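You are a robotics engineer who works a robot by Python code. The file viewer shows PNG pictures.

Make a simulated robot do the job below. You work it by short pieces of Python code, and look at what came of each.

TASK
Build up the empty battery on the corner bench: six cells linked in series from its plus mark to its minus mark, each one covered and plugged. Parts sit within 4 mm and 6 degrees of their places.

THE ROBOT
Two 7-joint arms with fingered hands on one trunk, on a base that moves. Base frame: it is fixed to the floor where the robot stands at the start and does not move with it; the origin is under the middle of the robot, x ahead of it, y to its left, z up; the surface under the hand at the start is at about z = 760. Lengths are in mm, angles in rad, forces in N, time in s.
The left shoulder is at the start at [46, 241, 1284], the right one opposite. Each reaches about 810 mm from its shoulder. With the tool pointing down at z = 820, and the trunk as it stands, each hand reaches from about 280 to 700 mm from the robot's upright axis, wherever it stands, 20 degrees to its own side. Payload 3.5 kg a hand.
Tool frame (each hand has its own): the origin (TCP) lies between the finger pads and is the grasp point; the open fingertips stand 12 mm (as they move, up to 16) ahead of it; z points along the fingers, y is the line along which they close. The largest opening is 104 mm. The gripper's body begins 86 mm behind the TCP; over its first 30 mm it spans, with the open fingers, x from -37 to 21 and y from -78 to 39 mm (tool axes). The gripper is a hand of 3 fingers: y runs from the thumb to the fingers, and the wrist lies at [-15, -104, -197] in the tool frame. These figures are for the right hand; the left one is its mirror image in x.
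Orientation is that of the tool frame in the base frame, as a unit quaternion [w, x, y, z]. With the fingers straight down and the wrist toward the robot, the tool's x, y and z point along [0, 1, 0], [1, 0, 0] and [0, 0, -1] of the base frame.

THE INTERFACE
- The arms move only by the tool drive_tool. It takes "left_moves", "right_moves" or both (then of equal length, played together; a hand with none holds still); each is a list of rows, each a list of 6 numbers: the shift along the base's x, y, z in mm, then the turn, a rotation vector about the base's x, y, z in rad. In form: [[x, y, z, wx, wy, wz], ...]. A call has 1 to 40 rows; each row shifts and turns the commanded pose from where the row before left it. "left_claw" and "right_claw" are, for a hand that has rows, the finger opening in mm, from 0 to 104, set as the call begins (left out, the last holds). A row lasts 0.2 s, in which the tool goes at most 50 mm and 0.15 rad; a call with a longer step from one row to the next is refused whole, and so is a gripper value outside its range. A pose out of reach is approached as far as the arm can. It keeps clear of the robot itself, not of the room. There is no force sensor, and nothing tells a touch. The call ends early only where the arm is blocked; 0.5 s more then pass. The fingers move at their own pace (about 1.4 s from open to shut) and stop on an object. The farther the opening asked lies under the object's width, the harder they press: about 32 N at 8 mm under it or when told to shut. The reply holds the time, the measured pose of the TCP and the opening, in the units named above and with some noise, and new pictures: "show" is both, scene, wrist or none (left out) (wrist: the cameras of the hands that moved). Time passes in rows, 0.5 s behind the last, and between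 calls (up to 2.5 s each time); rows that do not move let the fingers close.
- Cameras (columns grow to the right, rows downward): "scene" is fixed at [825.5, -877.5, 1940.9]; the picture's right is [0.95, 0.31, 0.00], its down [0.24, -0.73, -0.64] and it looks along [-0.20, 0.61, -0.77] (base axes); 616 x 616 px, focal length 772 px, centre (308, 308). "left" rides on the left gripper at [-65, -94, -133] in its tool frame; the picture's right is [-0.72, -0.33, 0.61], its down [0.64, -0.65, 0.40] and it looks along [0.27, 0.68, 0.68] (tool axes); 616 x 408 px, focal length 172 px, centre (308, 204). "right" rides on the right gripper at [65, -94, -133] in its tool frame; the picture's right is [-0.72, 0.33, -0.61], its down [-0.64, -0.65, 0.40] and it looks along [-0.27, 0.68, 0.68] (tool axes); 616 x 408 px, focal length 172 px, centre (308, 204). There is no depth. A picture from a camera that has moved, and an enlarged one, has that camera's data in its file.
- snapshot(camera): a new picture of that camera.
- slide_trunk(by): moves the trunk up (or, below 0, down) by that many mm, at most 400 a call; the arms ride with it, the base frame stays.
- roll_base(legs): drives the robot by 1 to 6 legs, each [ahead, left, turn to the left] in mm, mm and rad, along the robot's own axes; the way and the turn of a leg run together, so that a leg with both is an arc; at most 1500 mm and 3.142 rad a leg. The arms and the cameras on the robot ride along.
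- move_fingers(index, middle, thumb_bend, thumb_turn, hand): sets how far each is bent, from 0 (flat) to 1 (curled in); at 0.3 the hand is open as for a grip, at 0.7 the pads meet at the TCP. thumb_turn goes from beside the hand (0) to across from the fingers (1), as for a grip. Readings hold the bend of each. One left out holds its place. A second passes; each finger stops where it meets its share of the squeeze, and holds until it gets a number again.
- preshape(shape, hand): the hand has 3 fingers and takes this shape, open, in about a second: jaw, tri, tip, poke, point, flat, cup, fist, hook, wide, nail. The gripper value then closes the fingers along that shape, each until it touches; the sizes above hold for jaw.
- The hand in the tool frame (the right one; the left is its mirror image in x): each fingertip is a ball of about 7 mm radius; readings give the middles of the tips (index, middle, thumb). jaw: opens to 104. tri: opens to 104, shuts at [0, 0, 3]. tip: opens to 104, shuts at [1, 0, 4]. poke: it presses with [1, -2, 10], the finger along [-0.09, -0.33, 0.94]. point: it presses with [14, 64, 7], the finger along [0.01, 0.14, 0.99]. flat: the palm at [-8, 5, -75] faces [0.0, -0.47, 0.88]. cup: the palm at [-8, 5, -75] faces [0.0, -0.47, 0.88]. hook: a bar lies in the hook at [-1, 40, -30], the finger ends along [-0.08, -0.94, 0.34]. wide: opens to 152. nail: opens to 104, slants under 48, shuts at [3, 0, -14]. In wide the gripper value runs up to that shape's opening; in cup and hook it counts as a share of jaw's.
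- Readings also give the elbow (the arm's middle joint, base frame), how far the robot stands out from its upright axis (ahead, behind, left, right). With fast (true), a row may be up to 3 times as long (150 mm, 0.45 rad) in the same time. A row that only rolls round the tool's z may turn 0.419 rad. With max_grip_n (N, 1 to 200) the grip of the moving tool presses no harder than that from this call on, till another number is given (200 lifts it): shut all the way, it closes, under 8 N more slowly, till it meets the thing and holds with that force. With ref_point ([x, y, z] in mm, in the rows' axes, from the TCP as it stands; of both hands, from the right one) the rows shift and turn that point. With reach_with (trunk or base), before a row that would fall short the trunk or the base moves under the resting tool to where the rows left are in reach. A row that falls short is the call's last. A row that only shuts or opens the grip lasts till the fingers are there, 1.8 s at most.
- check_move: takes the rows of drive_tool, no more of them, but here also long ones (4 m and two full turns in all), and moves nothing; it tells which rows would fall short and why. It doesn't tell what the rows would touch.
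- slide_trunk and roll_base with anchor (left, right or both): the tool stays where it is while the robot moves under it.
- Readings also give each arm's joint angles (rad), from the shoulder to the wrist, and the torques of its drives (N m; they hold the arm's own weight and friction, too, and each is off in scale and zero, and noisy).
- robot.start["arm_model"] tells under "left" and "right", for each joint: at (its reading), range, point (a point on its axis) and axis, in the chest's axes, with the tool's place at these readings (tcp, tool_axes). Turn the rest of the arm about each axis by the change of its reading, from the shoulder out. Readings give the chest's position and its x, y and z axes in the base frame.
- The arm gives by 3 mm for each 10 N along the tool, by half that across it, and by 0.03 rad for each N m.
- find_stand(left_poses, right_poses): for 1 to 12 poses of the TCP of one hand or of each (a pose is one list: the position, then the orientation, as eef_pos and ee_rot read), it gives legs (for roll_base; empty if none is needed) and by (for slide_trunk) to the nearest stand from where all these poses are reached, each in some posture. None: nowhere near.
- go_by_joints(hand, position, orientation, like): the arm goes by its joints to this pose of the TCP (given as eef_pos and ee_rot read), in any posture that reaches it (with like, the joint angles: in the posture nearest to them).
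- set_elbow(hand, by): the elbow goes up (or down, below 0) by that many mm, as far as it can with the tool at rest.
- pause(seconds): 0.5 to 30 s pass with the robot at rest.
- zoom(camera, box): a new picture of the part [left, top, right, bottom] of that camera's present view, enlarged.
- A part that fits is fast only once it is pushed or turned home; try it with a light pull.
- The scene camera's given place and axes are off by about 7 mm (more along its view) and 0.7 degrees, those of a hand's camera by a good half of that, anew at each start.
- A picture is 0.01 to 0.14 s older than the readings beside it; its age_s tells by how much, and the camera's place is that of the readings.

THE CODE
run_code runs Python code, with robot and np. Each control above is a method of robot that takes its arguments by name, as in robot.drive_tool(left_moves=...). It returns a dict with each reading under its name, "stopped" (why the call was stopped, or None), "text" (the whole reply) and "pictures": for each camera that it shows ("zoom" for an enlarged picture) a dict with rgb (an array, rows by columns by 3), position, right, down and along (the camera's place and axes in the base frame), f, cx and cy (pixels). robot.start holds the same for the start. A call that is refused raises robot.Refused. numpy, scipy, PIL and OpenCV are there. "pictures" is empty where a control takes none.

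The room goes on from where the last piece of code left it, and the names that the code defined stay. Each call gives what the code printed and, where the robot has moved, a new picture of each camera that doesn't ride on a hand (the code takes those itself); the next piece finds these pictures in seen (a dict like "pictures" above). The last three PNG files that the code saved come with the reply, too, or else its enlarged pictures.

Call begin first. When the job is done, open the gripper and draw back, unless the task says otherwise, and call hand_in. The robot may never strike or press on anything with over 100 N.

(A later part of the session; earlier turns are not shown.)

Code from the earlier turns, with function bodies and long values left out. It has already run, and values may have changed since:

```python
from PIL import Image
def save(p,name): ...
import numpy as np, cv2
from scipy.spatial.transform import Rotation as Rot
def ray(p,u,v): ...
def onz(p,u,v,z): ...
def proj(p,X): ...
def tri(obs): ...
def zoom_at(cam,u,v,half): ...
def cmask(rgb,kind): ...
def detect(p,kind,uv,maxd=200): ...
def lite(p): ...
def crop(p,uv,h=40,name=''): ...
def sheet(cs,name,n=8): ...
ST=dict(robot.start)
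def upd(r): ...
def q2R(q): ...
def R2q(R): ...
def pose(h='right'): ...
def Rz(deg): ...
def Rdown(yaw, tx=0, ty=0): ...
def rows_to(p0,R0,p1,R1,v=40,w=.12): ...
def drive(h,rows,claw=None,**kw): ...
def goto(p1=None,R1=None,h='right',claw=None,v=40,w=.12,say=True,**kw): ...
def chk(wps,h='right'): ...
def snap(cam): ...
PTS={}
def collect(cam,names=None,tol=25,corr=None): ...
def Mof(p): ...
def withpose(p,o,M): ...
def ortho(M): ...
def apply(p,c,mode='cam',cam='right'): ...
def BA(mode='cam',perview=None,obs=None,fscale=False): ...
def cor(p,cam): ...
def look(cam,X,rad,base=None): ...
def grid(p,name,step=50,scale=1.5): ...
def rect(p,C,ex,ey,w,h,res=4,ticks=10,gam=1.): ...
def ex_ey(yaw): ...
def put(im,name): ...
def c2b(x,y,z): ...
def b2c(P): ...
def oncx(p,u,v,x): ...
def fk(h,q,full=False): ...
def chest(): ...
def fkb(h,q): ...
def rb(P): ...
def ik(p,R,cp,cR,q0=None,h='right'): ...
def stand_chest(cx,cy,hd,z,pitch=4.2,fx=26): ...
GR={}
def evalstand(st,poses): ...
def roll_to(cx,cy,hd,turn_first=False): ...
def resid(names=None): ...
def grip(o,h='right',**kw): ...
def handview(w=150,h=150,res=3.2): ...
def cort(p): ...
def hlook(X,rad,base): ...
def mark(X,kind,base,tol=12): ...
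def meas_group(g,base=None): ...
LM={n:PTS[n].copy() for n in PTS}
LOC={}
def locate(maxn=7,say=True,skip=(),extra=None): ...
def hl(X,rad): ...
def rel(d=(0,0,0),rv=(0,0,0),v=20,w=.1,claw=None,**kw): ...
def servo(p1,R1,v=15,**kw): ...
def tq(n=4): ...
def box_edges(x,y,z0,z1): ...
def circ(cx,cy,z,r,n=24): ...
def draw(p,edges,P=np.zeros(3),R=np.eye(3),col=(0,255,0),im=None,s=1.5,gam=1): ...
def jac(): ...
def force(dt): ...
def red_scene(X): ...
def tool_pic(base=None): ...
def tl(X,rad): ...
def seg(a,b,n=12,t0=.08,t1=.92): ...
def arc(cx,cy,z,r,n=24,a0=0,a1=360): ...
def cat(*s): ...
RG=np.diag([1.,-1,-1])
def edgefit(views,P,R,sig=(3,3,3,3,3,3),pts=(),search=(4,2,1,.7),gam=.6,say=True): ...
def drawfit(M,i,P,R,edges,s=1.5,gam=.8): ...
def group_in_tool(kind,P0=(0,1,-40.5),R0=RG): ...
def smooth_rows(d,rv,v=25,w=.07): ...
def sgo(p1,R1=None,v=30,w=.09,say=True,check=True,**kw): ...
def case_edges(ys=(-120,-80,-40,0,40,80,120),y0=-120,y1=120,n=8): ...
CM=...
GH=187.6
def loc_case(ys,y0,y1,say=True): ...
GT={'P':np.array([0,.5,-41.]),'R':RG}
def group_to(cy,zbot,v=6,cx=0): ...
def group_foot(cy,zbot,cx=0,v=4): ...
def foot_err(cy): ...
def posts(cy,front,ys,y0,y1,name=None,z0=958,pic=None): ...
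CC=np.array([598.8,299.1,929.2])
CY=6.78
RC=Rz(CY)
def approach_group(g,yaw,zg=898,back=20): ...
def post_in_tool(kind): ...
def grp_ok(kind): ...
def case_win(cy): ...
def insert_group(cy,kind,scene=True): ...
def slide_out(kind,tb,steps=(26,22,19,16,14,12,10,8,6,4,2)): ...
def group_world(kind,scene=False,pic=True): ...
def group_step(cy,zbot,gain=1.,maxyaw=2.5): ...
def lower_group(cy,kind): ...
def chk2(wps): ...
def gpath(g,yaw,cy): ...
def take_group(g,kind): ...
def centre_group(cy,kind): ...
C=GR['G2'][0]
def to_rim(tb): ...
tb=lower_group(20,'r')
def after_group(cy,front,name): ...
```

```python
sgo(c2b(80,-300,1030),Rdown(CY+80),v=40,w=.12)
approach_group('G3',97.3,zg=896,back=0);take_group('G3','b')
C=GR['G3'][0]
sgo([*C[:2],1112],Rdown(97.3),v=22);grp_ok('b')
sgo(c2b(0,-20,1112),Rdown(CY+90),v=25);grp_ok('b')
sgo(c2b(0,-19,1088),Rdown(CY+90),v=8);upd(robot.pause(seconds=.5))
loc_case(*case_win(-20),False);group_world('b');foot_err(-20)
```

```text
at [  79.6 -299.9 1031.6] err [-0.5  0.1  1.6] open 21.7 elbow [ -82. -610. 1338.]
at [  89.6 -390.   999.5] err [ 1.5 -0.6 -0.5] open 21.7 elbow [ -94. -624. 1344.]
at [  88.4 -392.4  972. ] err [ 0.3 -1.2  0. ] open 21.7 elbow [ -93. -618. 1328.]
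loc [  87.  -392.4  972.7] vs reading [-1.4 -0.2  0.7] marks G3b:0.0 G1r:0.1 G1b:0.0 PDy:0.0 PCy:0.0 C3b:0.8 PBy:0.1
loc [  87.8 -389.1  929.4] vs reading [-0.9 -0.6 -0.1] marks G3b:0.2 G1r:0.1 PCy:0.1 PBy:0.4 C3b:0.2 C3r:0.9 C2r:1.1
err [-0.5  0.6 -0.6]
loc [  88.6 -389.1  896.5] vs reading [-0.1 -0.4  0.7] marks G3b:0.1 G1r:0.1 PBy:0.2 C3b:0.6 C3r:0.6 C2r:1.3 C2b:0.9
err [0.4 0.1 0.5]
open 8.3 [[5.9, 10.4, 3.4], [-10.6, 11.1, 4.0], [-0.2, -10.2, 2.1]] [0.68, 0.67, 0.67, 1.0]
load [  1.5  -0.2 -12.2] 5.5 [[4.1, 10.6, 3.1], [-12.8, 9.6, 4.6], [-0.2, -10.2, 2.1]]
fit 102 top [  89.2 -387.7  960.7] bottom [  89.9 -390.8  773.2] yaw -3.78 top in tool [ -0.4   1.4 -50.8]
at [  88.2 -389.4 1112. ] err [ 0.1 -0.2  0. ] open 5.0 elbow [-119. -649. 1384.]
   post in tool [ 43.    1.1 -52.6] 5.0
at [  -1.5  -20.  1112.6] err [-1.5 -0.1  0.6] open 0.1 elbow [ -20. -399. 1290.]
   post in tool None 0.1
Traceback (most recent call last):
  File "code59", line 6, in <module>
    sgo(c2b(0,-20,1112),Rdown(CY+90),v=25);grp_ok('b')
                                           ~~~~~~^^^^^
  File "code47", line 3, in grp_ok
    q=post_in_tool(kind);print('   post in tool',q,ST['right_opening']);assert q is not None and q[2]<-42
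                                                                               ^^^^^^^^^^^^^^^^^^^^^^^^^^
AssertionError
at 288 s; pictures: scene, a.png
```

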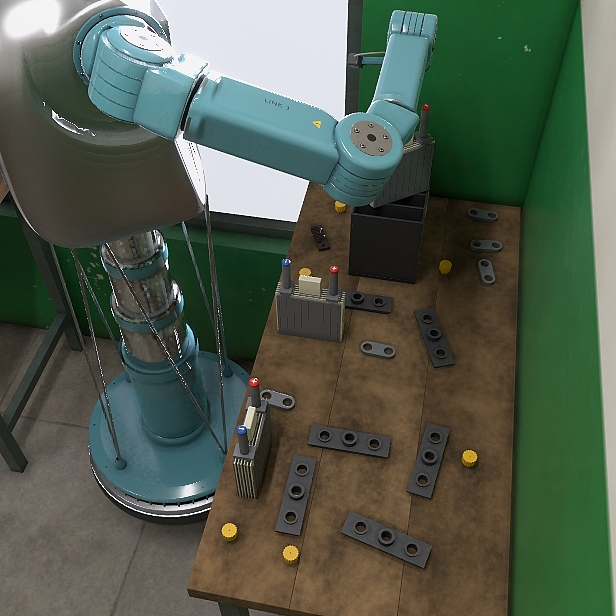

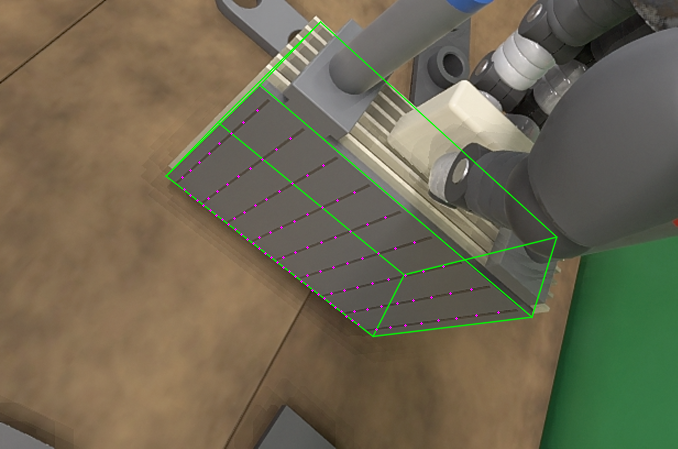

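```python
print(ST['right_fingertips'],ST['right_bend'],ST['right_joint torques'])
locate();a=hl(c2b(0,-20,1040),130);b_=look('scene',c2b(0,-20,1030),130);grid(a,'a.png',scale=1.8);grid(b_,'b.png',scale=1.5);grid(tl([0,0,0],45),'c.png',scale=1.5)
```

```text
[[5.6, -6.0, -1.4], [-11.7, 5.3, 3.9], [-2.0, 11.6, -4.4]] [0.74, 0.7, 0.74, 1.0] [12.79, 1.91, 5.39, 1.84, -0.01, 0.57, 0.12]
loc [  -1.8  -20.8 1112.2] vs reading [-0.2 -0.9 -0.4] marks C3r:0.5 C3b:0.4 C2b:0.1 C2r:0.5 C1r:0.1 C1b:0.1 PCy:0.1
at 288 s; pictures: a.png, b.png, c.png
```

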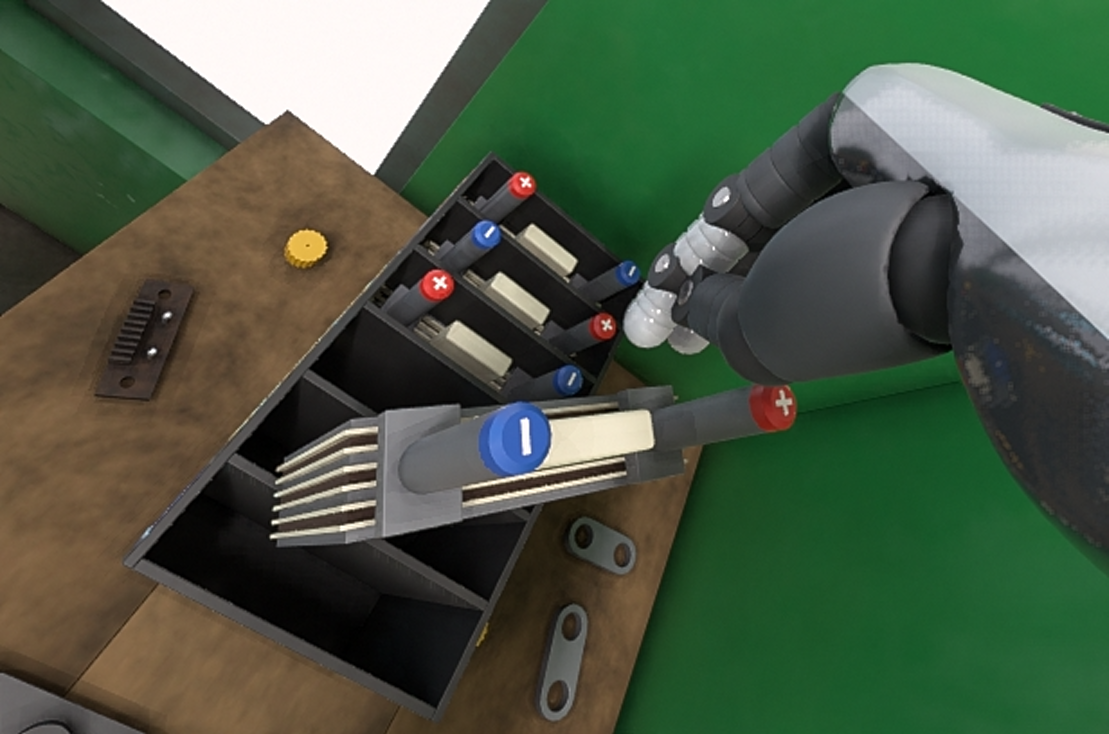

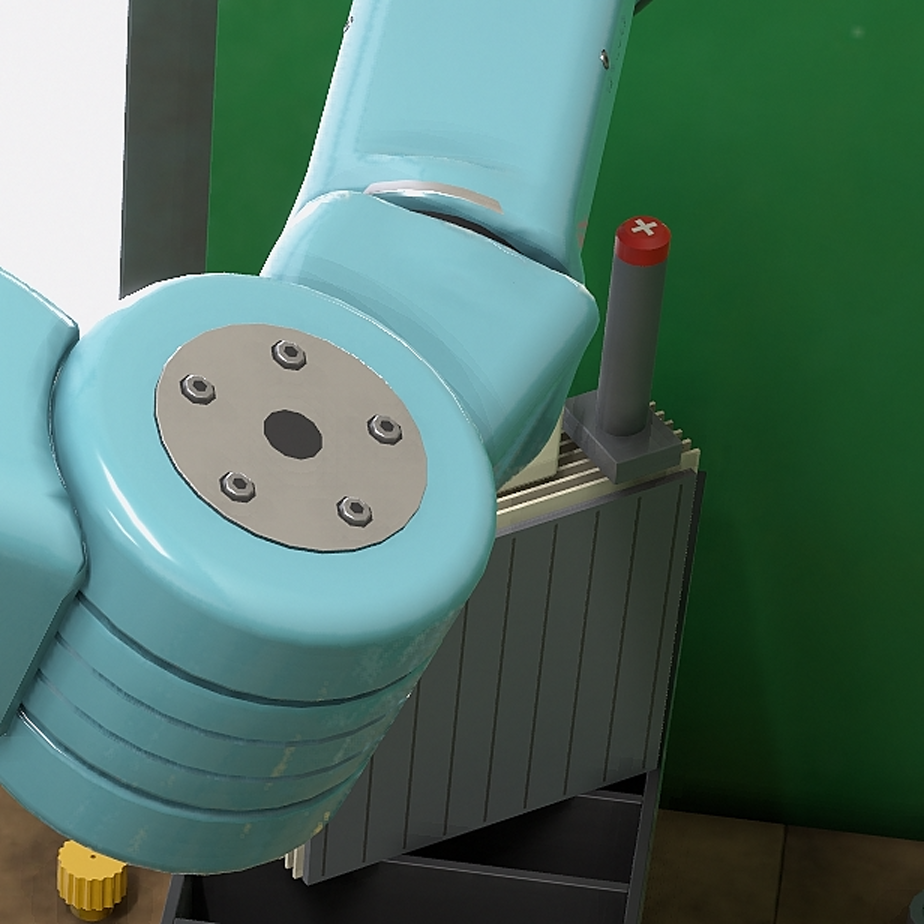

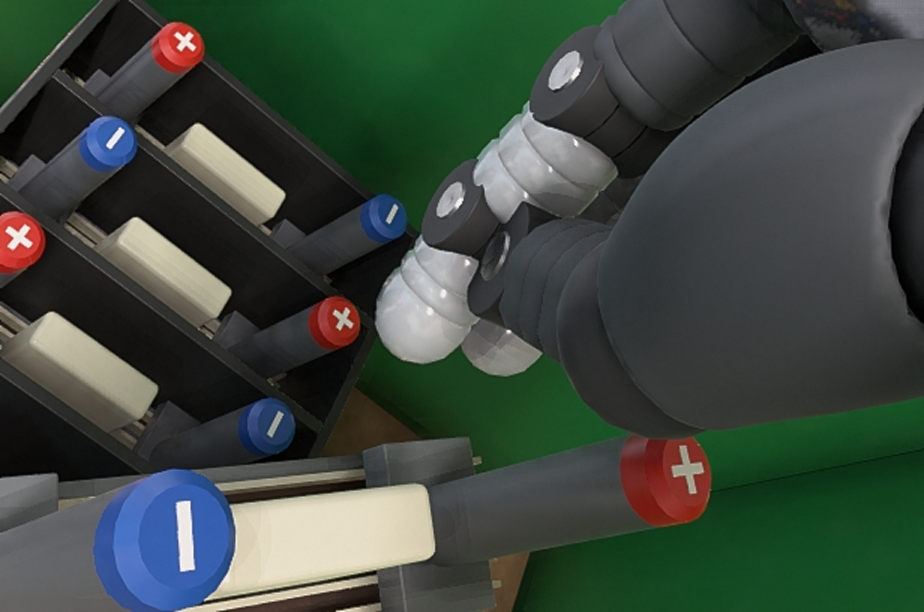

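```python
ZR=929.2+GH
pb_=hl(c2b(-35,-85,ZR),45);ub=detect(pb_,'b',proj(pb_,c2b(-35,-85,ZR)),250);pr_=hl(c2b(35,-40,ZR),35);ur=detect(pr_,'r',proj(pr_,c2b(35,-40,ZR)),250)
Xb,Xr=onz(pb_,*ub,ZR),onz(pr_,*ur,ZR);print(b2c(Xb),b2c(Xr),np.linalg.norm(Xr-Xb))
ps=look('scene',Xr,25);us=detect(ps,'r',proj(ps,Xr),60);print(tri([(pr_,*ur),(ps,*us)]))
rel([0,0,60],v=10);grip(24)
sgo(c2b(120,-200,1175),Rdown(CY+75),v=30)
ps=look('scene',c2b(0,-40,990),150);put(draw(ps,CM,CC,RC,s=1.4,col=(255,255,0)),'a.png')
for sh in('tri','tip'):
    upd(robot.preshape(shape=sh,hand='right'));print(sh);grip(24);grip(11);grip(3)
upd(robot.preshape(shape='jaw',hand='right'));grip(11);grip(3);grip(0);grip(22)
```

```text
[ -25.   -72.6 1116.8] [  44.3  -21.  1116.8] 86.32098323596149
(array([ 644.4,  282.6, 1117.7]), [0.1, 0.1])
open 22.3 [[5.9, 18.9, 4.6], [-10.6, 18.5, 4.1], [0.1, -20.2, 2.9]] [0.61, 0.61, 0.62, 1.0]
at [ 120.4 -199.7 1174.3] err [ 0.3  0.3 -0.7] open 22.2 elbow [ -37. -540. 1337.]
tri
open 21.9 [[8.1, 18.9, 4.2], [-9.0, 19.6, 4.1], [-0.8, -19.8, 2.6]] [0.6, 0.61, 0.61, 1.0]
open 9.6 [[8.2, 11.9, 4.2], [-9.1, 13.1, 3.3], [0.1, -13.0, 3.2]] [0.66, 0.66, 0.66, 1.0]
open 4.7 [[8.4, 8.0, 2.8], [-8.5, 5.2, 3.1], [1.1, -4.0, 1.3]] [0.7, 0.7, 0.72, 1.0]
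tip
open 21.7 [[0.6, 18.6, 4.5], [-8.5, -4.2, -47.9], [-0.3, -19.3, 2.2]] [0.61, 0.93, 0.62, 1.0]
open 11.4 [[0.7, 11.6, 3.5], [-8.5, -4.2, -47.9], [0.9, -13.4, 3.4]] [0.66, 0.93, 0.66, 1.0]
open 5.0 [[0.7, 7.6, 4.0], [-9.4, -3.7, -47.2], [-0.3, -8.2, 2.0]] [0.7, 0.93, 0.68, 1.0]
open 10.2 [[6.2, 10.4, 2.2], [-10.6, 11.3, 4.6], [0.9, -10.1, 2.3]] [0.69, 0.67, 0.65, 1.0]
open 2.4 [[6.3, 6.8, 4.2], [-11.0, 7.9, 3.2], [0.1, -8.3, 1.7]] [0.7, 0.7, 0.69, 1.0]
open 0.0 [[6.5, 3.1, 3.7], [-11.1, 2.1, 1.4], [-1.4, -1.8, 2.0]] [0.71, 0.72, 0.7, 1.0]
open 19.9 [[5.0, 17.8, 3.8], [-10.5, 18.6, 4.1], [0.0, -18.9, 2.7]] [0.61, 0.62, 0.62, 1.0]
at 311 s; pictures: scene, a.png
```

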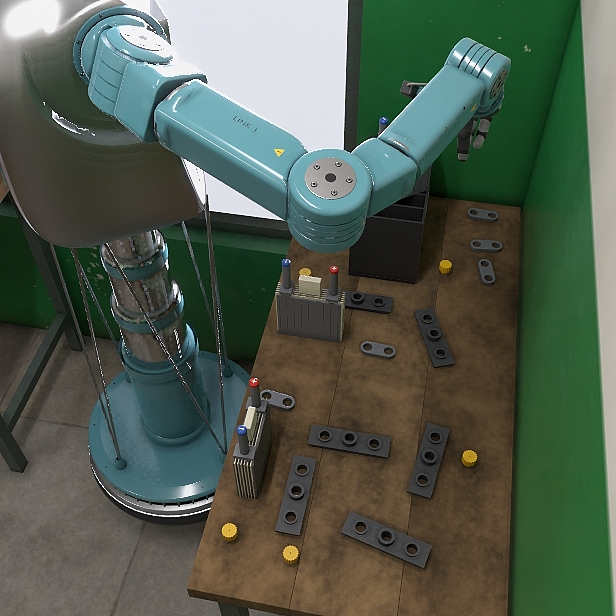

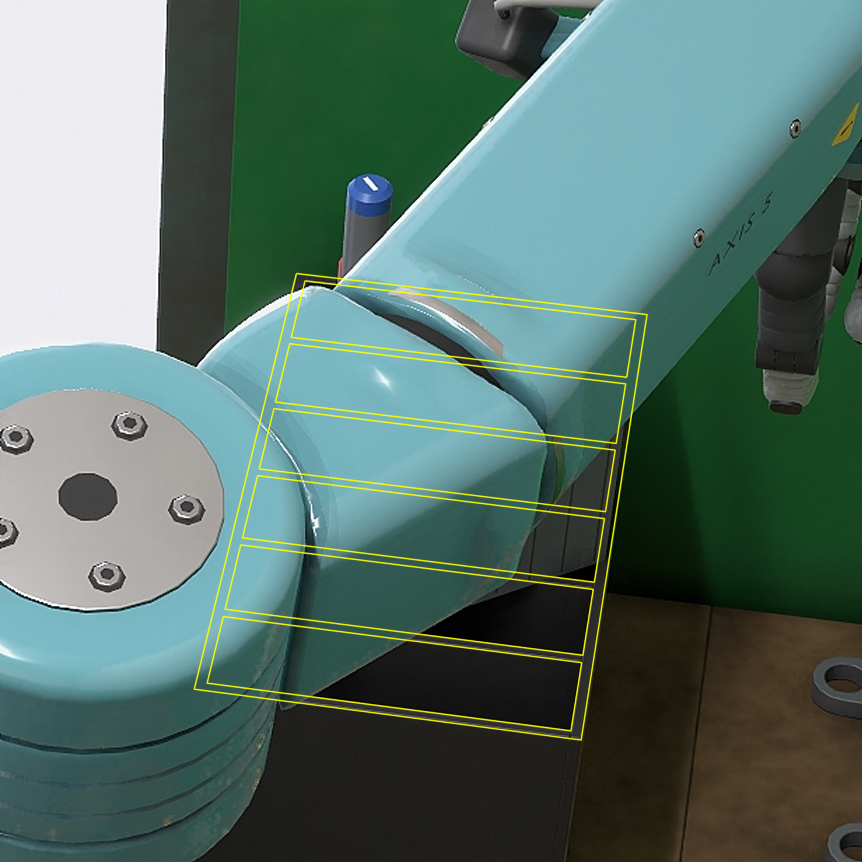

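```python
GR['G3']=((Xb+Xr)/2,np.degrees(np.arctan2(*(Xr-Xb)[[1,0]])));G3b,G3r=Xb.copy(),Xr.copy()
upd(robot.preshape(shape='tri',hand='right'));grip(22)
sgo(c2b(60,-300,1130),Rdown(CY+85),v=30);sgo(c2b(0,-300,1020),Rdown(CY+90),v=30)
approach_group('G1',96.6,zg=896,back=0)
LM.pop('G1r');LM.pop('G1b');z=LOC['p'][2];GT.update(P=np.array([0,0,z-948.2]),R=RG)
grip(3,max_grip_n=200);t0=tq(1)
rel([0,0,12],v=3);t1=tq(1);print('load',force(t1-t0),ST['right_opening'],ST['right_fingertips'])
def inhand(kind):
    locate(say=False,maxn=2);import io,contextlib
    with contextlib.redirect_stdout(io.StringIO()): P,R=group_world(kind,pic=False)
    a=np.degrees(Rot.from_matrix(GT['R']@RG.T).as_rotvec());print('t %.0f'%ST['t'],'tab in tool',GT['P']+GT['R']@[0,0,-45],'roll/pitch/yaw',a,'foot z %.1f'%(P+R@[0,0,-GH])[2],ST['right_opening'],ST['right_fingertips'])
inhand('b')
def wiggle(n=1):
    rows=[]
    for d in([40,0,0],[-40,0,0],[0,0,6],[0,0,-6],[0,-25,0],[0,25,0]): rows+=smooth_rows(RC@d,[0,0,0],16)
    for i in range(n): drive('right',rows);inhand('b')
wiggle(2)
```

```text
open 21.7 [[9.6, 16.8, 4.1], [-9.2, 18.0, 2.9], [-0.1, -18.1, 2.8]] [0.62, 0.62, 0.62, 1.0]
at [  61.3 -299.4 1129.5] err [ 1.2  0.7 -0.5] open 22.1 elbow [ -97. -631. 1368.]
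at [  -1.3 -301.3 1021.1] err [-1.1 -1.4  1.1] open 22.1 elbow [-100. -628. 1348.]
at [-113.9 -281.1  999.2] err [ 0.7  1.7 -0.8] open 22.1 elbow [-105. -632. 1329.]
at [-115.7 -284.1  973.7] err [-0.9  0.5  1.7] open 22.1 elbow [-104. -626. 1319.]
loc [-114.5 -284.6  971.6] vs reading [ 1.2 -0.3 -2.1] marks G1b:0.1 PCy:0.0 C3r:0.3 C2b:0.1 C1r:0.2 PAy:0.6
loc [-115.2 -284.4  930.2] vs reading [-0.9  0.6 -1.3] marks G1b:0.0 PCy:0.1 C3r:0.2 C2b:0.1 C1r:0.6 PAy:0.7
err [-0.3 -1.2  0.2]
loc [-115.  -282.6  895.9] vs reading [ 0.2  0.1 -0.5] marks G1b:0.1 PCy:0.2 C3r:0.4 C2b:0.4 C1r:1.3 PAy:0.4
err [-0.2  0.1 -0.1]
open 8.2 [[10.2, 11.2, 4.1], [-10.2, 11.1, 3.3], [-0.4, -10.0, 1.3]] [0.67, 0.68, 0.67, 1.0]
load [ 0.1 -3.  -3.5] 6.5 [[9.6, 9.5, 5.1], [-9.0, 11.1, 4.0], [1.0, -11.5, 3.0]]
t 327 tab in tool [-0.1 -0.4  7.2] roll/pitch/yaw [-0.3 -0.  -0.3] foot z 759.5 6.5 [[9.6, 9.5, 5.1], [-9.0, 11.1, 4.0], [1.0, -11.5, 3.0]]
t 331 tab in tool [-0.9 -0.4  9.8] roll/pitch/yaw [ 1.  -0.1 -3.3] foot z 758.6 7.7 [[8.1, 10.2, 3.5], [-7.7, 11.3, 3.3], [-0.5, -10.5, 2.7]]
t 335 tab in tool [-0.1 -0.3 10. ] roll/pitch/yaw [ 1.  -0.1 -0.2] foot z 758.7 6.7 [[8.1, 10.2, 3.5], [-7.7, 11.3, 3.3], [0.4, -10.0, 2.5]]
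at 335 s; pictures: scene, 1270_zoom.png, 1271_zoom.png, 1272_zoom.png
```

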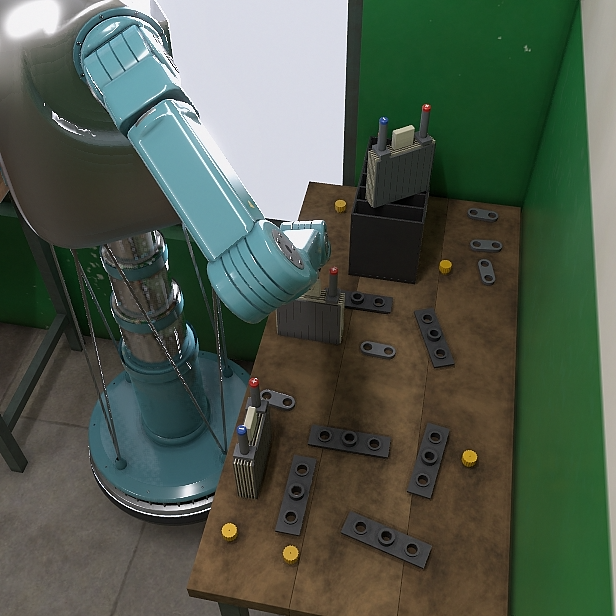

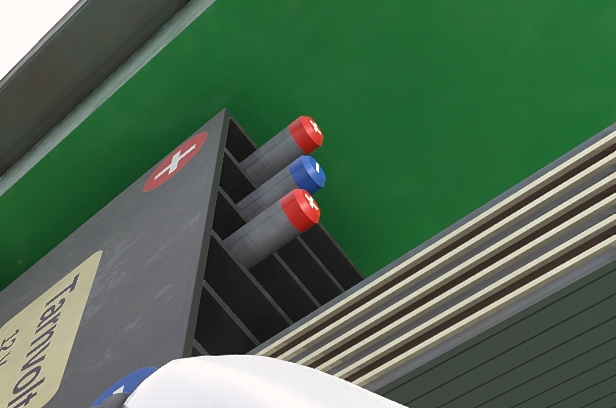

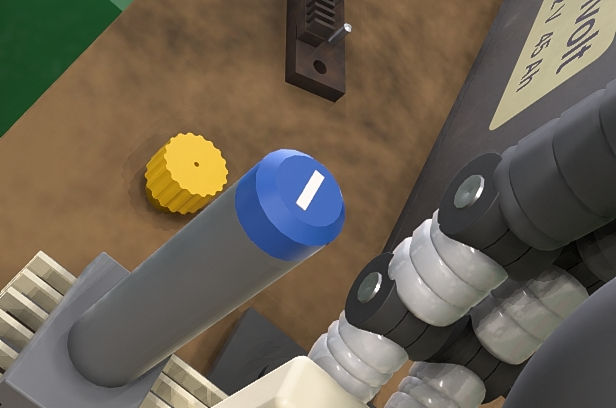

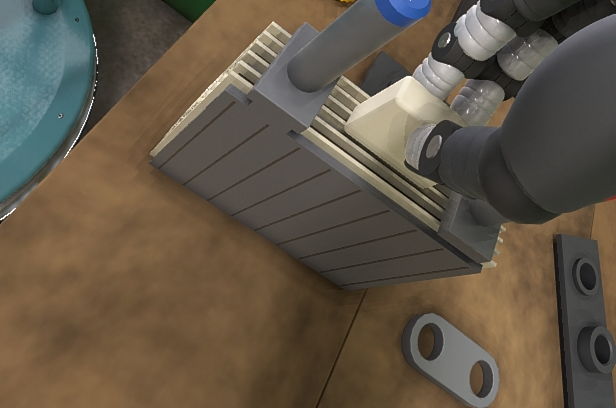

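```python
grip(22);rel([0,0,25],v=8);locate();group_world('b',pic=False)
def set_group(g,kind):
    P,R=GT['Pw'],GT['Rw'];P=np.array([*(P+R@[0,0,-45])[:2],948.2]);yaw=np.degrees(np.arctan2(R[1,0],R[0,0]));a=Rz(yaw)[:,0]
    o='r' if kind=='b' else 'b';LM[g+kind]=P+43*a;LM[g+o]=P-43*a;GR[g]=(P,yaw if kind=='r' else yaw+180);print(g,b2c(P),yaw-90);return yaw-90
```

```text
open 20.1 [[9.3, 18.6, 3.6], [-8.6, 16.7, 4.8], [-0.2, -19.4, 3.6]] [0.61, 0.62, 0.62, 1.0]
loc [-114.9 -283.   933.4] vs reading [-1.  -0.5 -1. ] marks PCy:0.1 C3r:0.2 C2b:0.2 C1r:0.6 PAy:0.6
fit 102 top [-114.6 -284.5  946.5] bottom [-114.9 -284.7  758.9] yaw 0.50 top in tool [ -0.3  -1.4 -13.1]
at 338 s; pictures: scene, 1285_zoom.png, 1286_zoom.png, 1287_zoom.png
```

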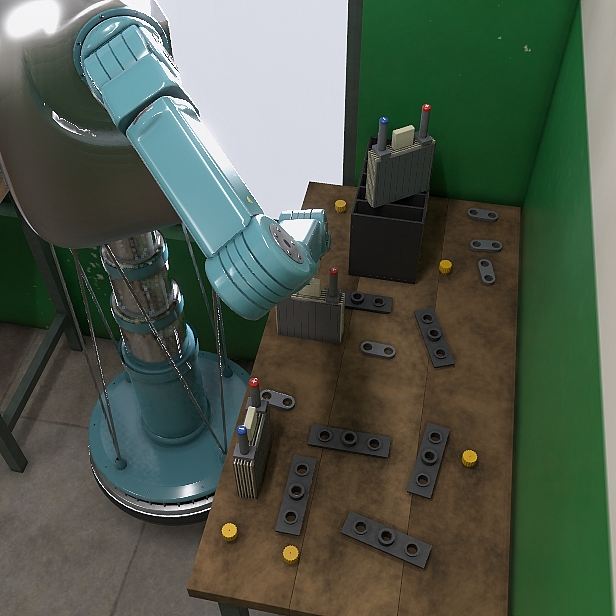

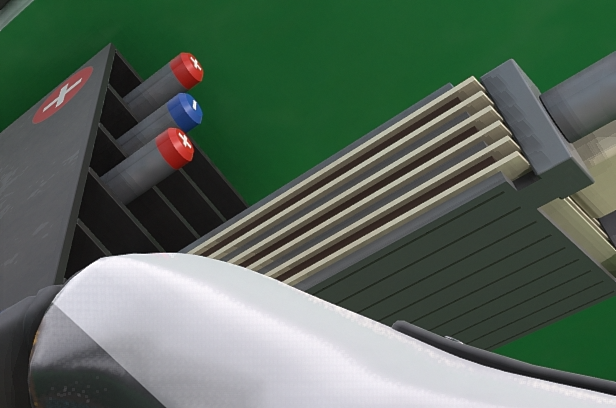

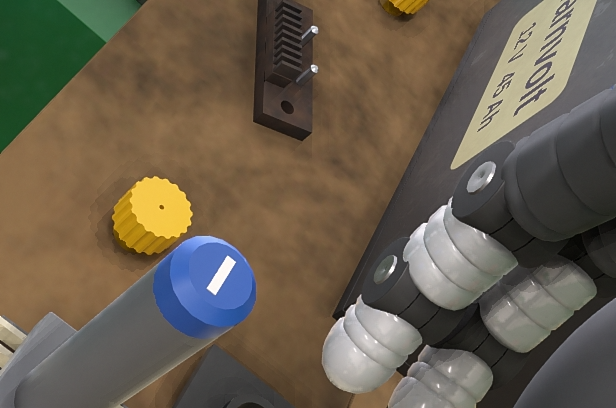

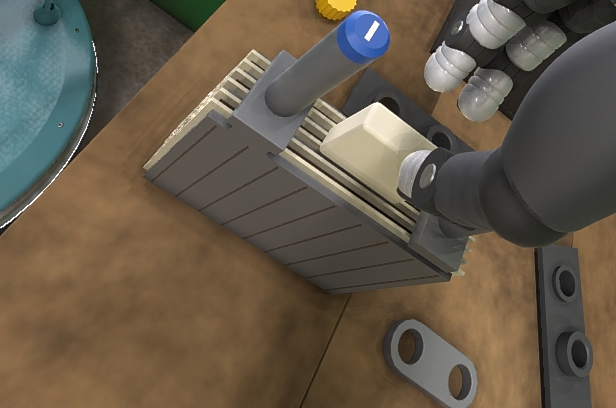

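```python
yw=set_group('G1','b');C=GR['G1'][0]
def regrip_test(g,kind,yw,zg=895,n=3):
    C=GR[g][0];locate(say=False);servo([*C[:2],zg],Rdown(yw),v=8);locate();print('err',LOC['p']-[*C[:2],zg])
    LM.pop(g+'r');LM.pop(g+'b');GT.update(P=np.array([0,0,LOC['p'][2]-947.5]),R=RG)
    grip(0,max_grip_n=200);t0=tq(1);inhand(kind)
    rel([0,0,14],v=3);print('load',force(tq(1)-t0));inhand(kind)
    for i in range(n):
        if (GT['Pw']+GT['Rw']@[0,0,-GH])[2]<763: print('down');break
        wiggle(1)
regrip_test('G1','b',yw,n=4)
```

```text
G1 [-114.7 -284.5  948.2] -262.7219606148051
loc [-115.  -285.8  896.1] vs reading [-1.   0.1 -0. ] marks G1b:0.4 PCy:0.3 C3r:1.2 C2b:1.2 C1r:1.3 PAy:0.1
err [-0.2 -1.3  1.1]
open 2.6 [[15.5, 7.6, 4.0], [-5.0, 9.9, 2.5], [1.9, -10.5, 3.1]] [0.67, 0.68, 0.67, 1.0]
t 341 tab in tool [ 1.1 -0.4 -6.8] roll/pitch/yaw [ 0.1  0.1 -2.8] foot z 758.3 3.7 [[5.8, 8.7, 4.0], [-5.0, 9.9, 2.5], [1.6, -10.6, 3.4]]
load [  0.5   1.6 -15.3]
t 343 tab in tool [ 0.1 -0.2 -4.8] roll/pitch/yaw [ 2.7 -3.1  3.1] foot z 771.1 3.7 [[7.6, 9.7, 4.9], [-10.9, 9.4, 3.2], [1.6, -10.6, 3.4]]
t 347 tab in tool [ 2.5 -0.4 -2.4] roll/pitch/yaw [ 2.9  1.5 -0.2] foot z 768.2 3.0 [[4.2, 8.4, 4.6], [-6.1, 10.0, 2.9], [2.2, -11.6, 2.7]]
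t 351 tab in tool [ 0.2 -1.4  5. ] roll/pitch/yaw [ 1.5 -0.  -8.4] foot z 760.6 3.5 [[8.5, 7.8, 3.6], [-6.0, 10.2, 2.6], [-1.9, -11.6, 3.0]]
down
at 351 s; pictures: scene, 1336_zoom.png, 1337_zoom.png, 1338_zoom.png
```

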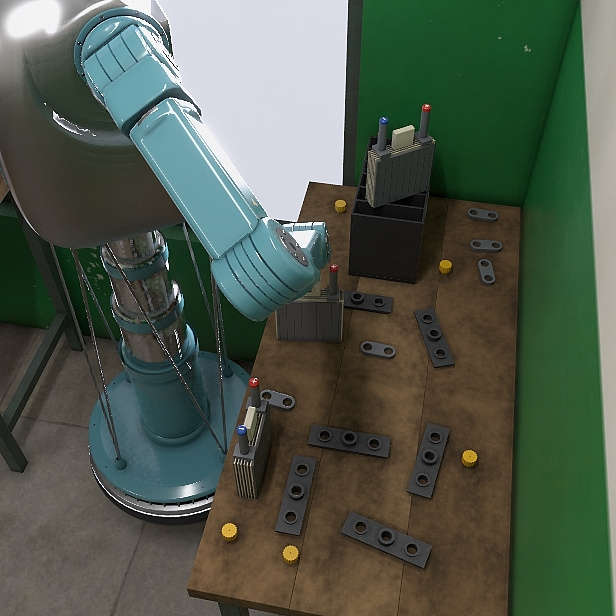

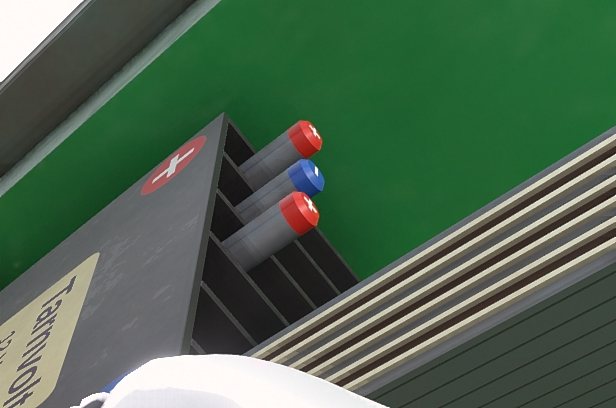

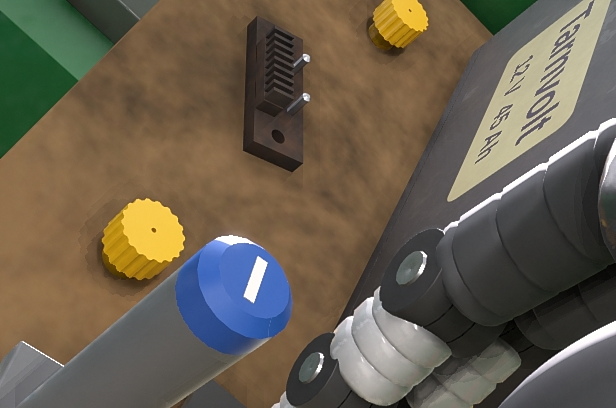

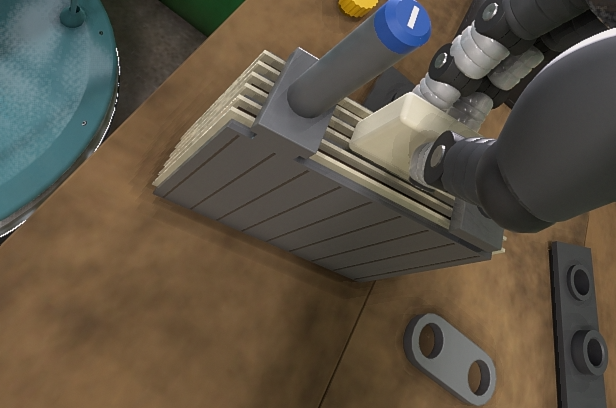

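```python
def release_on_bench(g,kind,shape=None):
    locate(say=False,maxn=2);group_world(kind,pic=False);zf=(GT['Pw']+GT['Rw']@[0,0,-GH])[2]
    if zf>760.5: rel([0,0,759.5-zf-2],v=3)
    grip(24,max_grip_n=200);upd(robot.pause(seconds=1));locate(say=False);group_world(kind,pic=False);dz=935-LOC['p'][2];rel([0,0,dz],v=8);GT['P']=GT['P']+[0,0,dz];upd(robot.pause(seconds=.5))
    locate(say=False);group_world(kind,pic=False);yw=set_group(g,kind)
    if shape:
        rel([0,0,55],v=15);upd(robot.preshape(shape=shape,hand='right'));grip(22);rel([0,0,-55],v=15)
    return yw
def regrip_test(g,kind,yw,zg=895,n=3,N=200,dx=0):
    C=GR[g][0]-dx*Rdown(yw)[:,0];locate(say=False);servo([*C[:2],zg+30],Rdown(yw),v=8);locate(say=False);servo([*C[:2],zg],Rdown(yw),v=8);locate(say=False);print('err',LOC['p']-[*C[:2],zg])
    LM.pop(g+'r');LM.pop(g+'b');GT.update(P=np.array([dx,0,LOC['p'][2]-947.5]),R=RG)
    grip(0,max_grip_n=N);t0=tq(1);inhand(kind)
    rel([0,0,14],v=3);print('load',force(tq(1)-t0));inhand(kind)
    for i in range(n):
        if (GT['Pw']+GT['Rw']@[0,0,-GH])[2]<763: print('down');break
        wiggle(1)
yw=release_on_bench('G1','b','jaw');regrip_test('G1','b',yw,n=4,N=28)
```

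```text
fit 102 top [-115.  -285.4  947.9] bottom [-114.8 -290.9  760.4] yaw 9.27 top in tool [  0.3   0.  -39.7]
open 26.7 [[9.2, 19.1, 4.1], [-7.8, 18.5, 4.4], [-0.6, -21.8, 2.8]] [0.61, 0.61, 0.59, 1.0]
fit 100 top [-113.9 -291.8  945.7] bottom [-114.  -292.2  758.1] yaw 8.52 top in tool [ -0.5  -6.5 -37.7]
fit 100 top [-113.8 -292.1  945.7] bottom [-114.  -292.3  758.1] yaw 8.55 top in tool [ -0.6  -6.7 -10.8]
G1 [-113.9 -292.1  948.2] -254.67040511101638
open 20.8 [[6.5, 17.9, 4.2], [-10.9, 18.0, 3.5], [-0.3, -18.3, 3.3]] [0.61, 0.62, 0.62, 1.0]
err [-0.   0.3  0.5]
open 6.4 [[6.0, 9.7, 4.4], [-9.4, 10.9, 3.7], [0.3, -10.3, 1.6]] [0.68, 0.68, 0.67, 1.0]
t 364 tab in tool [ 0.   0.2 -6.7] roll/pitch/yaw [ 0.2  0.1 -0.1] foot z 759.1 5.8 [[6.0, 9.7, 4.4], [-9.4, 10.9, 3.7], [0.3, -10.3, 1.6]]
load [  0.5  -2.2 -13.5]
t 366 tab in tool [-0.1  0.  -5.4] roll/pitch/yaw [ 1.4  0.4 -0.5] foot z 772.8 4.8 [[6.0, 9.7, 4.4], [-10.3, 10.1, 4.9], [0.2, -10.7, 2.1]]
t 370 tab in tool [ 0.4 -0.3 -4.9] roll/pitch/yaw [1.4 0.2 1.9] foot z 772.5 4.6 [[6.0, 9.7, 4.4], [-10.3, 10.1, 4.9], [1.3, -10.5, 2.5]]
t 374 tab in tool [ 0.2 -0.2 -4.4] roll/pitch/yaw [1.9 0.2 2.4] foot z 771.1 3.7 [[4.8, 10.2, 4.2], [-10.3, 10.1, 4.9], [1.3, -10.5, 2.5]]
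t 378 tab in tool [-0.2 -0.  -4.2] roll/pitch/yaw [2.3 0.7 1.4] foot z 771.2 3.7 [[4.8, 10.2, 4.2], [-10.3, 10.1, 4.9], [0.4, -10.4, 2.6]]
t 382 tab in tool [-0.1 -0.  -3.9] roll/pitch/yaw [ 2.1 -0.2  0.7] foot z 770.7 3.7 [[4.8, 10.2, 4.2], [-10.3, 10.1, 4.9], [0.4, -10.4, 2.6]]
at 382 s; pictures: scene, 1447_zoom.png, 1448_zoom.png, 1449_zoom.png
```

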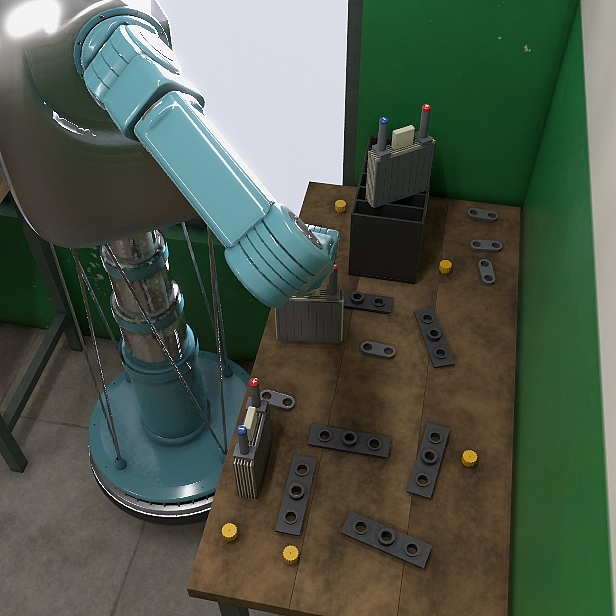

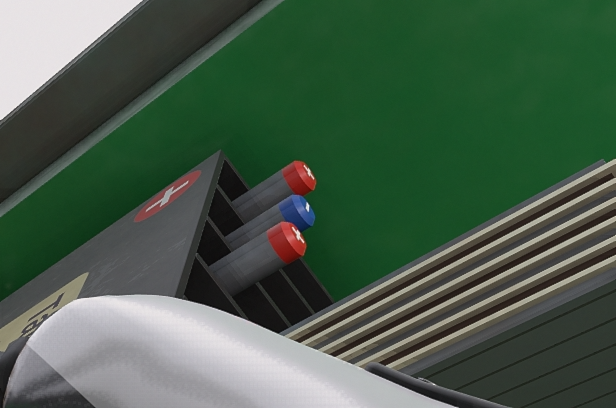

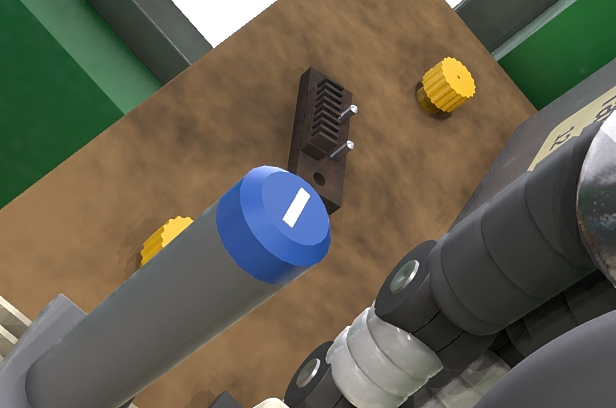

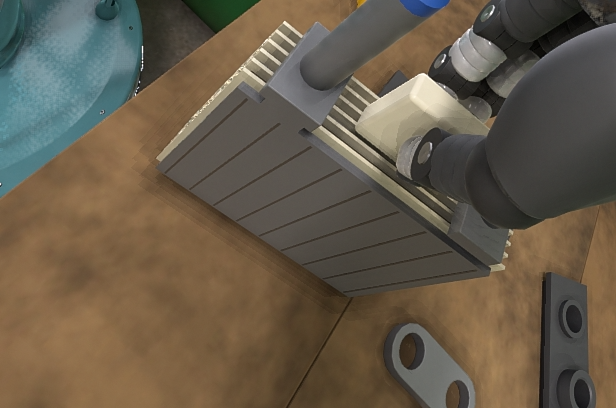

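```python
for N in(25,23):
    print(N);upd(robot.drive_tool(right_moves=[[0]*6]*2,right_claw=0,max_grip_n=N));inhand('b')
    for i in range(3):
        if (GT['Pw']+GT['Rw']@[0,0,-GH])[2]<763: print('down');break
        wiggle(1)
Image.new('RGB',(8,8)).save('a.png')
```

```text
25
t 383 tab in tool [ 1.  -0.1  0. ] roll/pitch/yaw [ 2.   1.7 -6.4] foot z 766.9 4.1 [[11.8, 8.3, 4.6], [-12.7, 11.9, 5.6], [-0.9, -11.4, 2.0]]
t 387 tab in tool [ 0.3 -0.8 11.1] roll/pitch/yaw [1.8 0.1 3.1] foot z 759.7 4.7 [[4.0, 10.1, 3.9], [-12.4, 9.9, 2.2], [1.1, -10.8, 3.3]]
down
23
t 388 tab in tool [ 0.1 -0.6 11.5] roll/pitch/yaw [1.7 0.1 3. ] foot z 759.3 4.8 [[4.0, 10.1, 3.9], [-11.4, 10.3, 2.9], [1.1, -10.8, 3.3]]
down
at 388 s; pictures: scene, a.png
```

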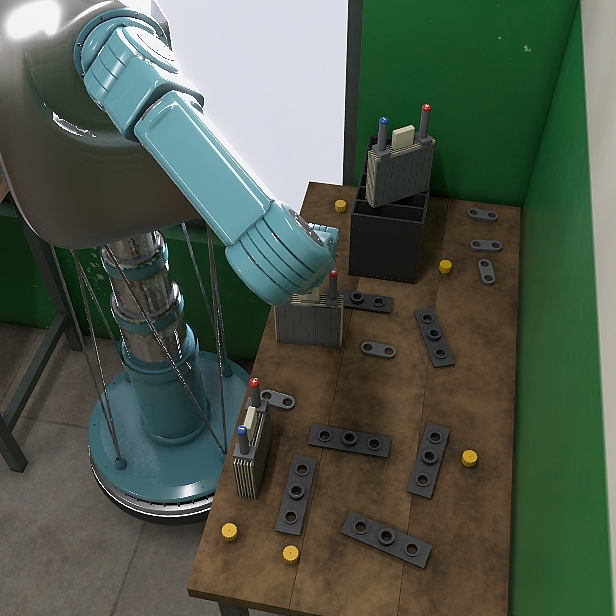

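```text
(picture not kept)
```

```python
yw=release_on_bench('G1','b','tip');regrip_test('G1','b',yw,n=4,N=200,dx=.5)
Image.new('RGB',(8,8)).save('a.png')
```

```text
fit 102 top [-114.9 -294.9  946.8] bottom [-114.7 -300.8  759.3] yaw 5.66 top in tool [ -0.    0.8 -33.5]
open 26.0 [[6.1, 18.4, 3.2], [-10.1, 19.1, 3.9], [0.1, -21.0, 2.4]] [0.61, 0.61, 0.59, 1.0]
fit 102 top [-113.3 -297.   945.7] bottom [-113.4 -297.6  758.1] yaw 6.02 top in tool [ -0.2  -4.1 -37. ]
fit 102 top [-113.6 -297.5  945.7] bottom [-113.8 -297.9  758.1] yaw 6.00 top in tool [ -0.1  -3.9 -10.6]
G1 [-113.7 -297.6  948.2] -257.2243564196938
open 19.9 [[0.1, 15.2, 4.2], [-8.0, -3.6, -47.4], [0.6, -17.8, 2.7]] [0.63, 0.93, 0.62, 1.0]
err [ 0.1 -0.4  0.4]
open 3.0 [[0.6, 9.0, 5.6], [-8.7, -2.8, -53.3], [0.0, -11.8, 2.1]] [0.67, 0.97, 0.67, 1.0]
t 402 tab in tool [ 0.5 -0.2 -6.4] roll/pitch/yaw [ 0.1  0.1 -0.2] foot z 758.8 3.0 [[0.6, 9.0, 5.6], [-8.9, -3.2, -56.6], [0.0, -11.8, 2.1]]
load [ -0.2  -4.2 -11.1]
t 404 tab in tool [ 0.5 -0.2 -5.3] roll/pitch/yaw [ 1.6  0.3 -0.7] foot z 772.4 2.5 [[1.1, 8.4, 5.3], [-8.7, -1.9, -59.1], [0.0, -11.8, 2.1]]
t 407 tab in tool [ 0.7 -0.1 -5.1] roll/pitch/yaw [ 2.  -0.6 -1. ] foot z 771.9 2.5 [[1.4, 8.4, 4.8], [-8.7, -1.9, -59.1], [0.0, -11.8, 2.1]]
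t 411 tab in tool [ 0.8 -0.1 -4.9] roll/pitch/yaw [ 1.3 -0.2 -0.3] foot z 771.8 2.5 [[0.7, 9.6, 5.3], [-8.7, -1.9, -59.1], [1.2, -10.3, 1.8]]
t 415 tab in tool [ 0.9 -0.1 -4.8] roll/pitch/yaw [ 1.6  0.2 -0.1] foot z 771.5 2.5 [[0.7, 9.6, 5.3], [-8.7, -1.9, -59.1], [1.2, -10.3, 1.8]]
t 419 tab in tool [ 1.1  0.  -4.5] roll/pitch/yaw [ 2.  -0.5 -0. ] foot z 771.4 2.5 [[0.7, 9.6, 5.3], [-8.7, -1.9, -59.1], [1.2, -10.3, 1.8]]
at 419 s; pictures: scene, a.png
```

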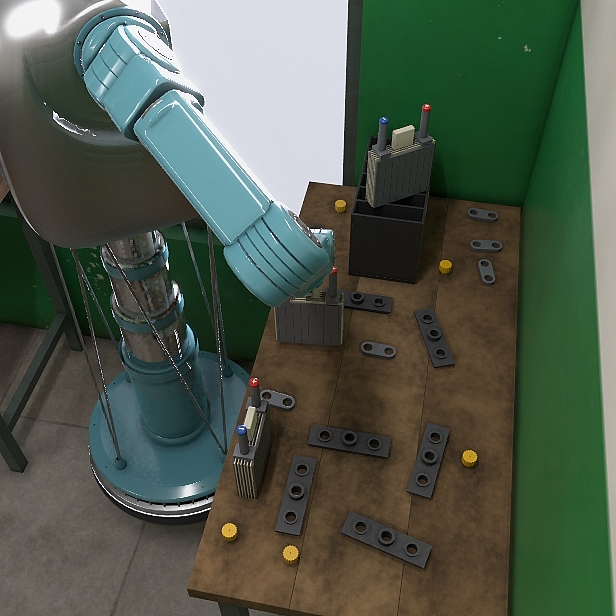

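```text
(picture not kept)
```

```python
wiggle(3)
drive('right',smooth_rows([0,0,0],[0,0,-.5],w=.09)+smooth_rows([0,0,0],[0,0,.5],w=.09));inhand('b')
upd(robot.pause(seconds=12));inhand('b');wiggle(2)
Image.new('RGB',(8,8)).save('a.png')
```

```text
t 423 tab in tool [ 0.8  0.1 -4.3] roll/pitch/yaw [ 2.2 -0.4 -1.8] foot z 770.6 2.3 [[0.7, 9.6, 5.3], [-8.7, -1.9, -59.1], [0.2, -10.7, 2.6]]
t 427 tab in tool [ 1.   0.1 -4.2] roll/pitch/yaw [ 2.4 -0.5 -1.5] foot z 771.1 2.3 [[0.7, 9.6, 5.3], [-8.7, -1.9, -59.1], [0.2, -10.7, 2.6]]
t 431 tab in tool [ 1.2  0.1 -4. ] roll/pitch/yaw [ 2.6 -1.  -1.4] foot z 771.0 2.3 [[0.7, 9.6, 5.3], [-8.7, -1.9, -59.1], [0.2, -10.7, 2.6]]
t 435 tab in tool [ 2.  -0.1 -3.4] roll/pitch/yaw [2.9 0.4 3.3] foot z 770.8 1.3 [[0.7, 9.6, 5.3], [-8.7, -1.9, -59.1], [2.5, -10.8, 2.2]]
Traceback (most recent call last):
  File "code62", line 11, in inhand
    with contextlib.redirect_stdout(io.StringIO()): P,R=group_world(kind,pic=False)
                                                        ~~~~~~~~~~~^^^^^^^^^^^^^^^^
  File "code50", line 9, in group_world
    P,R,x,M=edgefit(V,P,R,sig=(2,2,2,2,2,2),pts=pts,search=(4,2.5,1.5,.8) if rep==0 else(3,1.2),say=False)
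            ~~~~~~~^^^^^^^^^^^^^^^^^^^^^^^^^^^^^^^^^^^^^^^^^^^^^^^^^^^^^^^^^^^^^^^^^^^^^^^^^^^^^^^^^^^^^^^
  File "code35", line 31, in edgefit
    x=least_squares(res,x).x;r=res(x,True);w=1/(1+(r/max(.25,sr/5))**2)
      ~~~~~~~~~~~~~^^^^^^^
  File "code35", line 27, in res
    W=Pc+Rc@X;e.append((proj(p,W)-uv)*((W-p['position'])@p['along'])/p['f']/.08)
                        ~~~~~~~~~^~~
TypeError: unsupported operand type(s) for -: 'float' and 'NoneType'
at 451 s; pictures: scene, 1606_zoom.png, 1607_zoom.png, 1608_zoom.png
```

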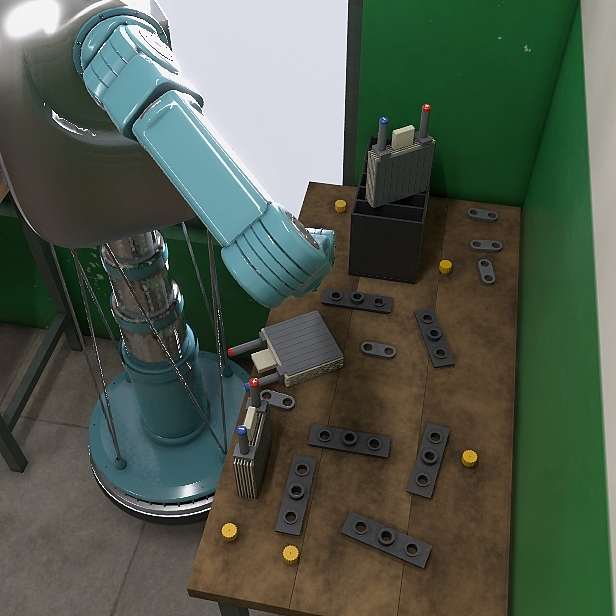

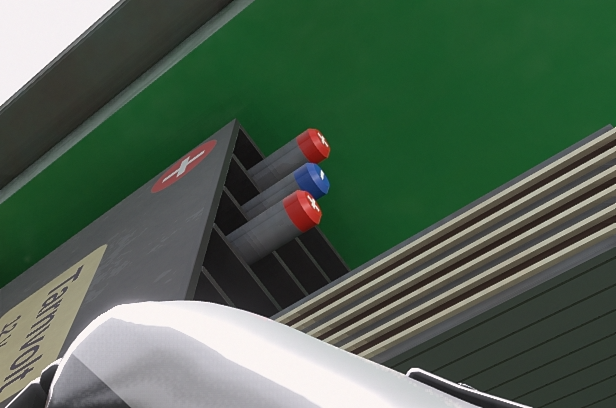

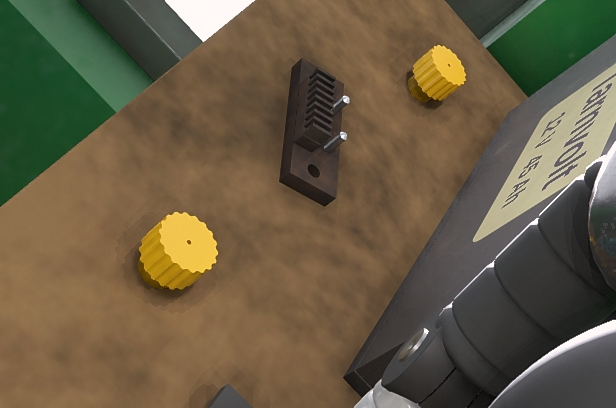

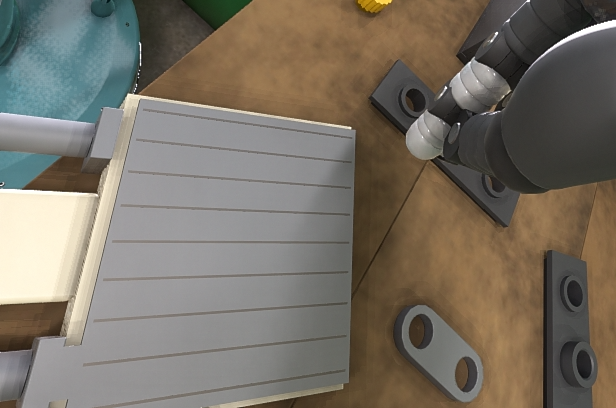

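```python
print(ST['right_fingertips'],ST['right_opening'])
rel([0,0,100],v=20,claw=22);upd(robot.preshape(shape='jaw',hand='right'));grip(22)
sgo(c2b(20,-330,1020),Rdown(CY+60),v=30);locate()
a=hl(c2b(-140,-400,780),140);grid(a,'a.png',scale=1.6)
sgo(c2b(150,-250,1060),Rdown(CY+30),v=30)
ps=look('scene',c2b(-140,-420,790),150);grid(ps,'b.png',scale=1.5)
for n in('G4r','G4b','PCy','PAy','PEy'):
    p=look('scene',PTS[n],25);uv=detect(p,n[-1],proj(p,PTS[n]),50);print(n,None if uv is None else onz(p,*uv,PTS[n][2])-PTS[n])
```

```text
[[2.6, -5.3, 0.9], [-9.5, -4.1, -48.3], [-7.3, 2.0, 0.7]] 0.0
open 22.6 [[6.2, 17.5, 4.6], [-11.1, 17.2, 4.4], [-0.1, -18.8, 2.8]] [0.62, 0.62, 0.62, 1.0]
at [  21.4 -329.1 1019.2] err [ 1.3  1.  -0.8] open 23.4 elbow [-112. -644. 1365.]
loc [  20.4 -329.6 1019.2] vs reading [-1.  -0.6 -0. ] marks PCy:0.2 C3r:0.2 C2b:0.2 PDy:0.1 C1r:0.2 PBy:0.6 PAy:0.9
at [ 150.3 -250.2 1060.8] err [ 0.3 -0.2  0.8] open 23.4 elbow [ -48. -561. 1334.]
G4r [0. 0. 0.]
G4b [0. 0. 0.]
PCy [-0.1 -0.1  0. ]
PAy None
PEy [-0.1 -0.   0. ]
at 463 s; pictures: scene, a.png, b.png
```

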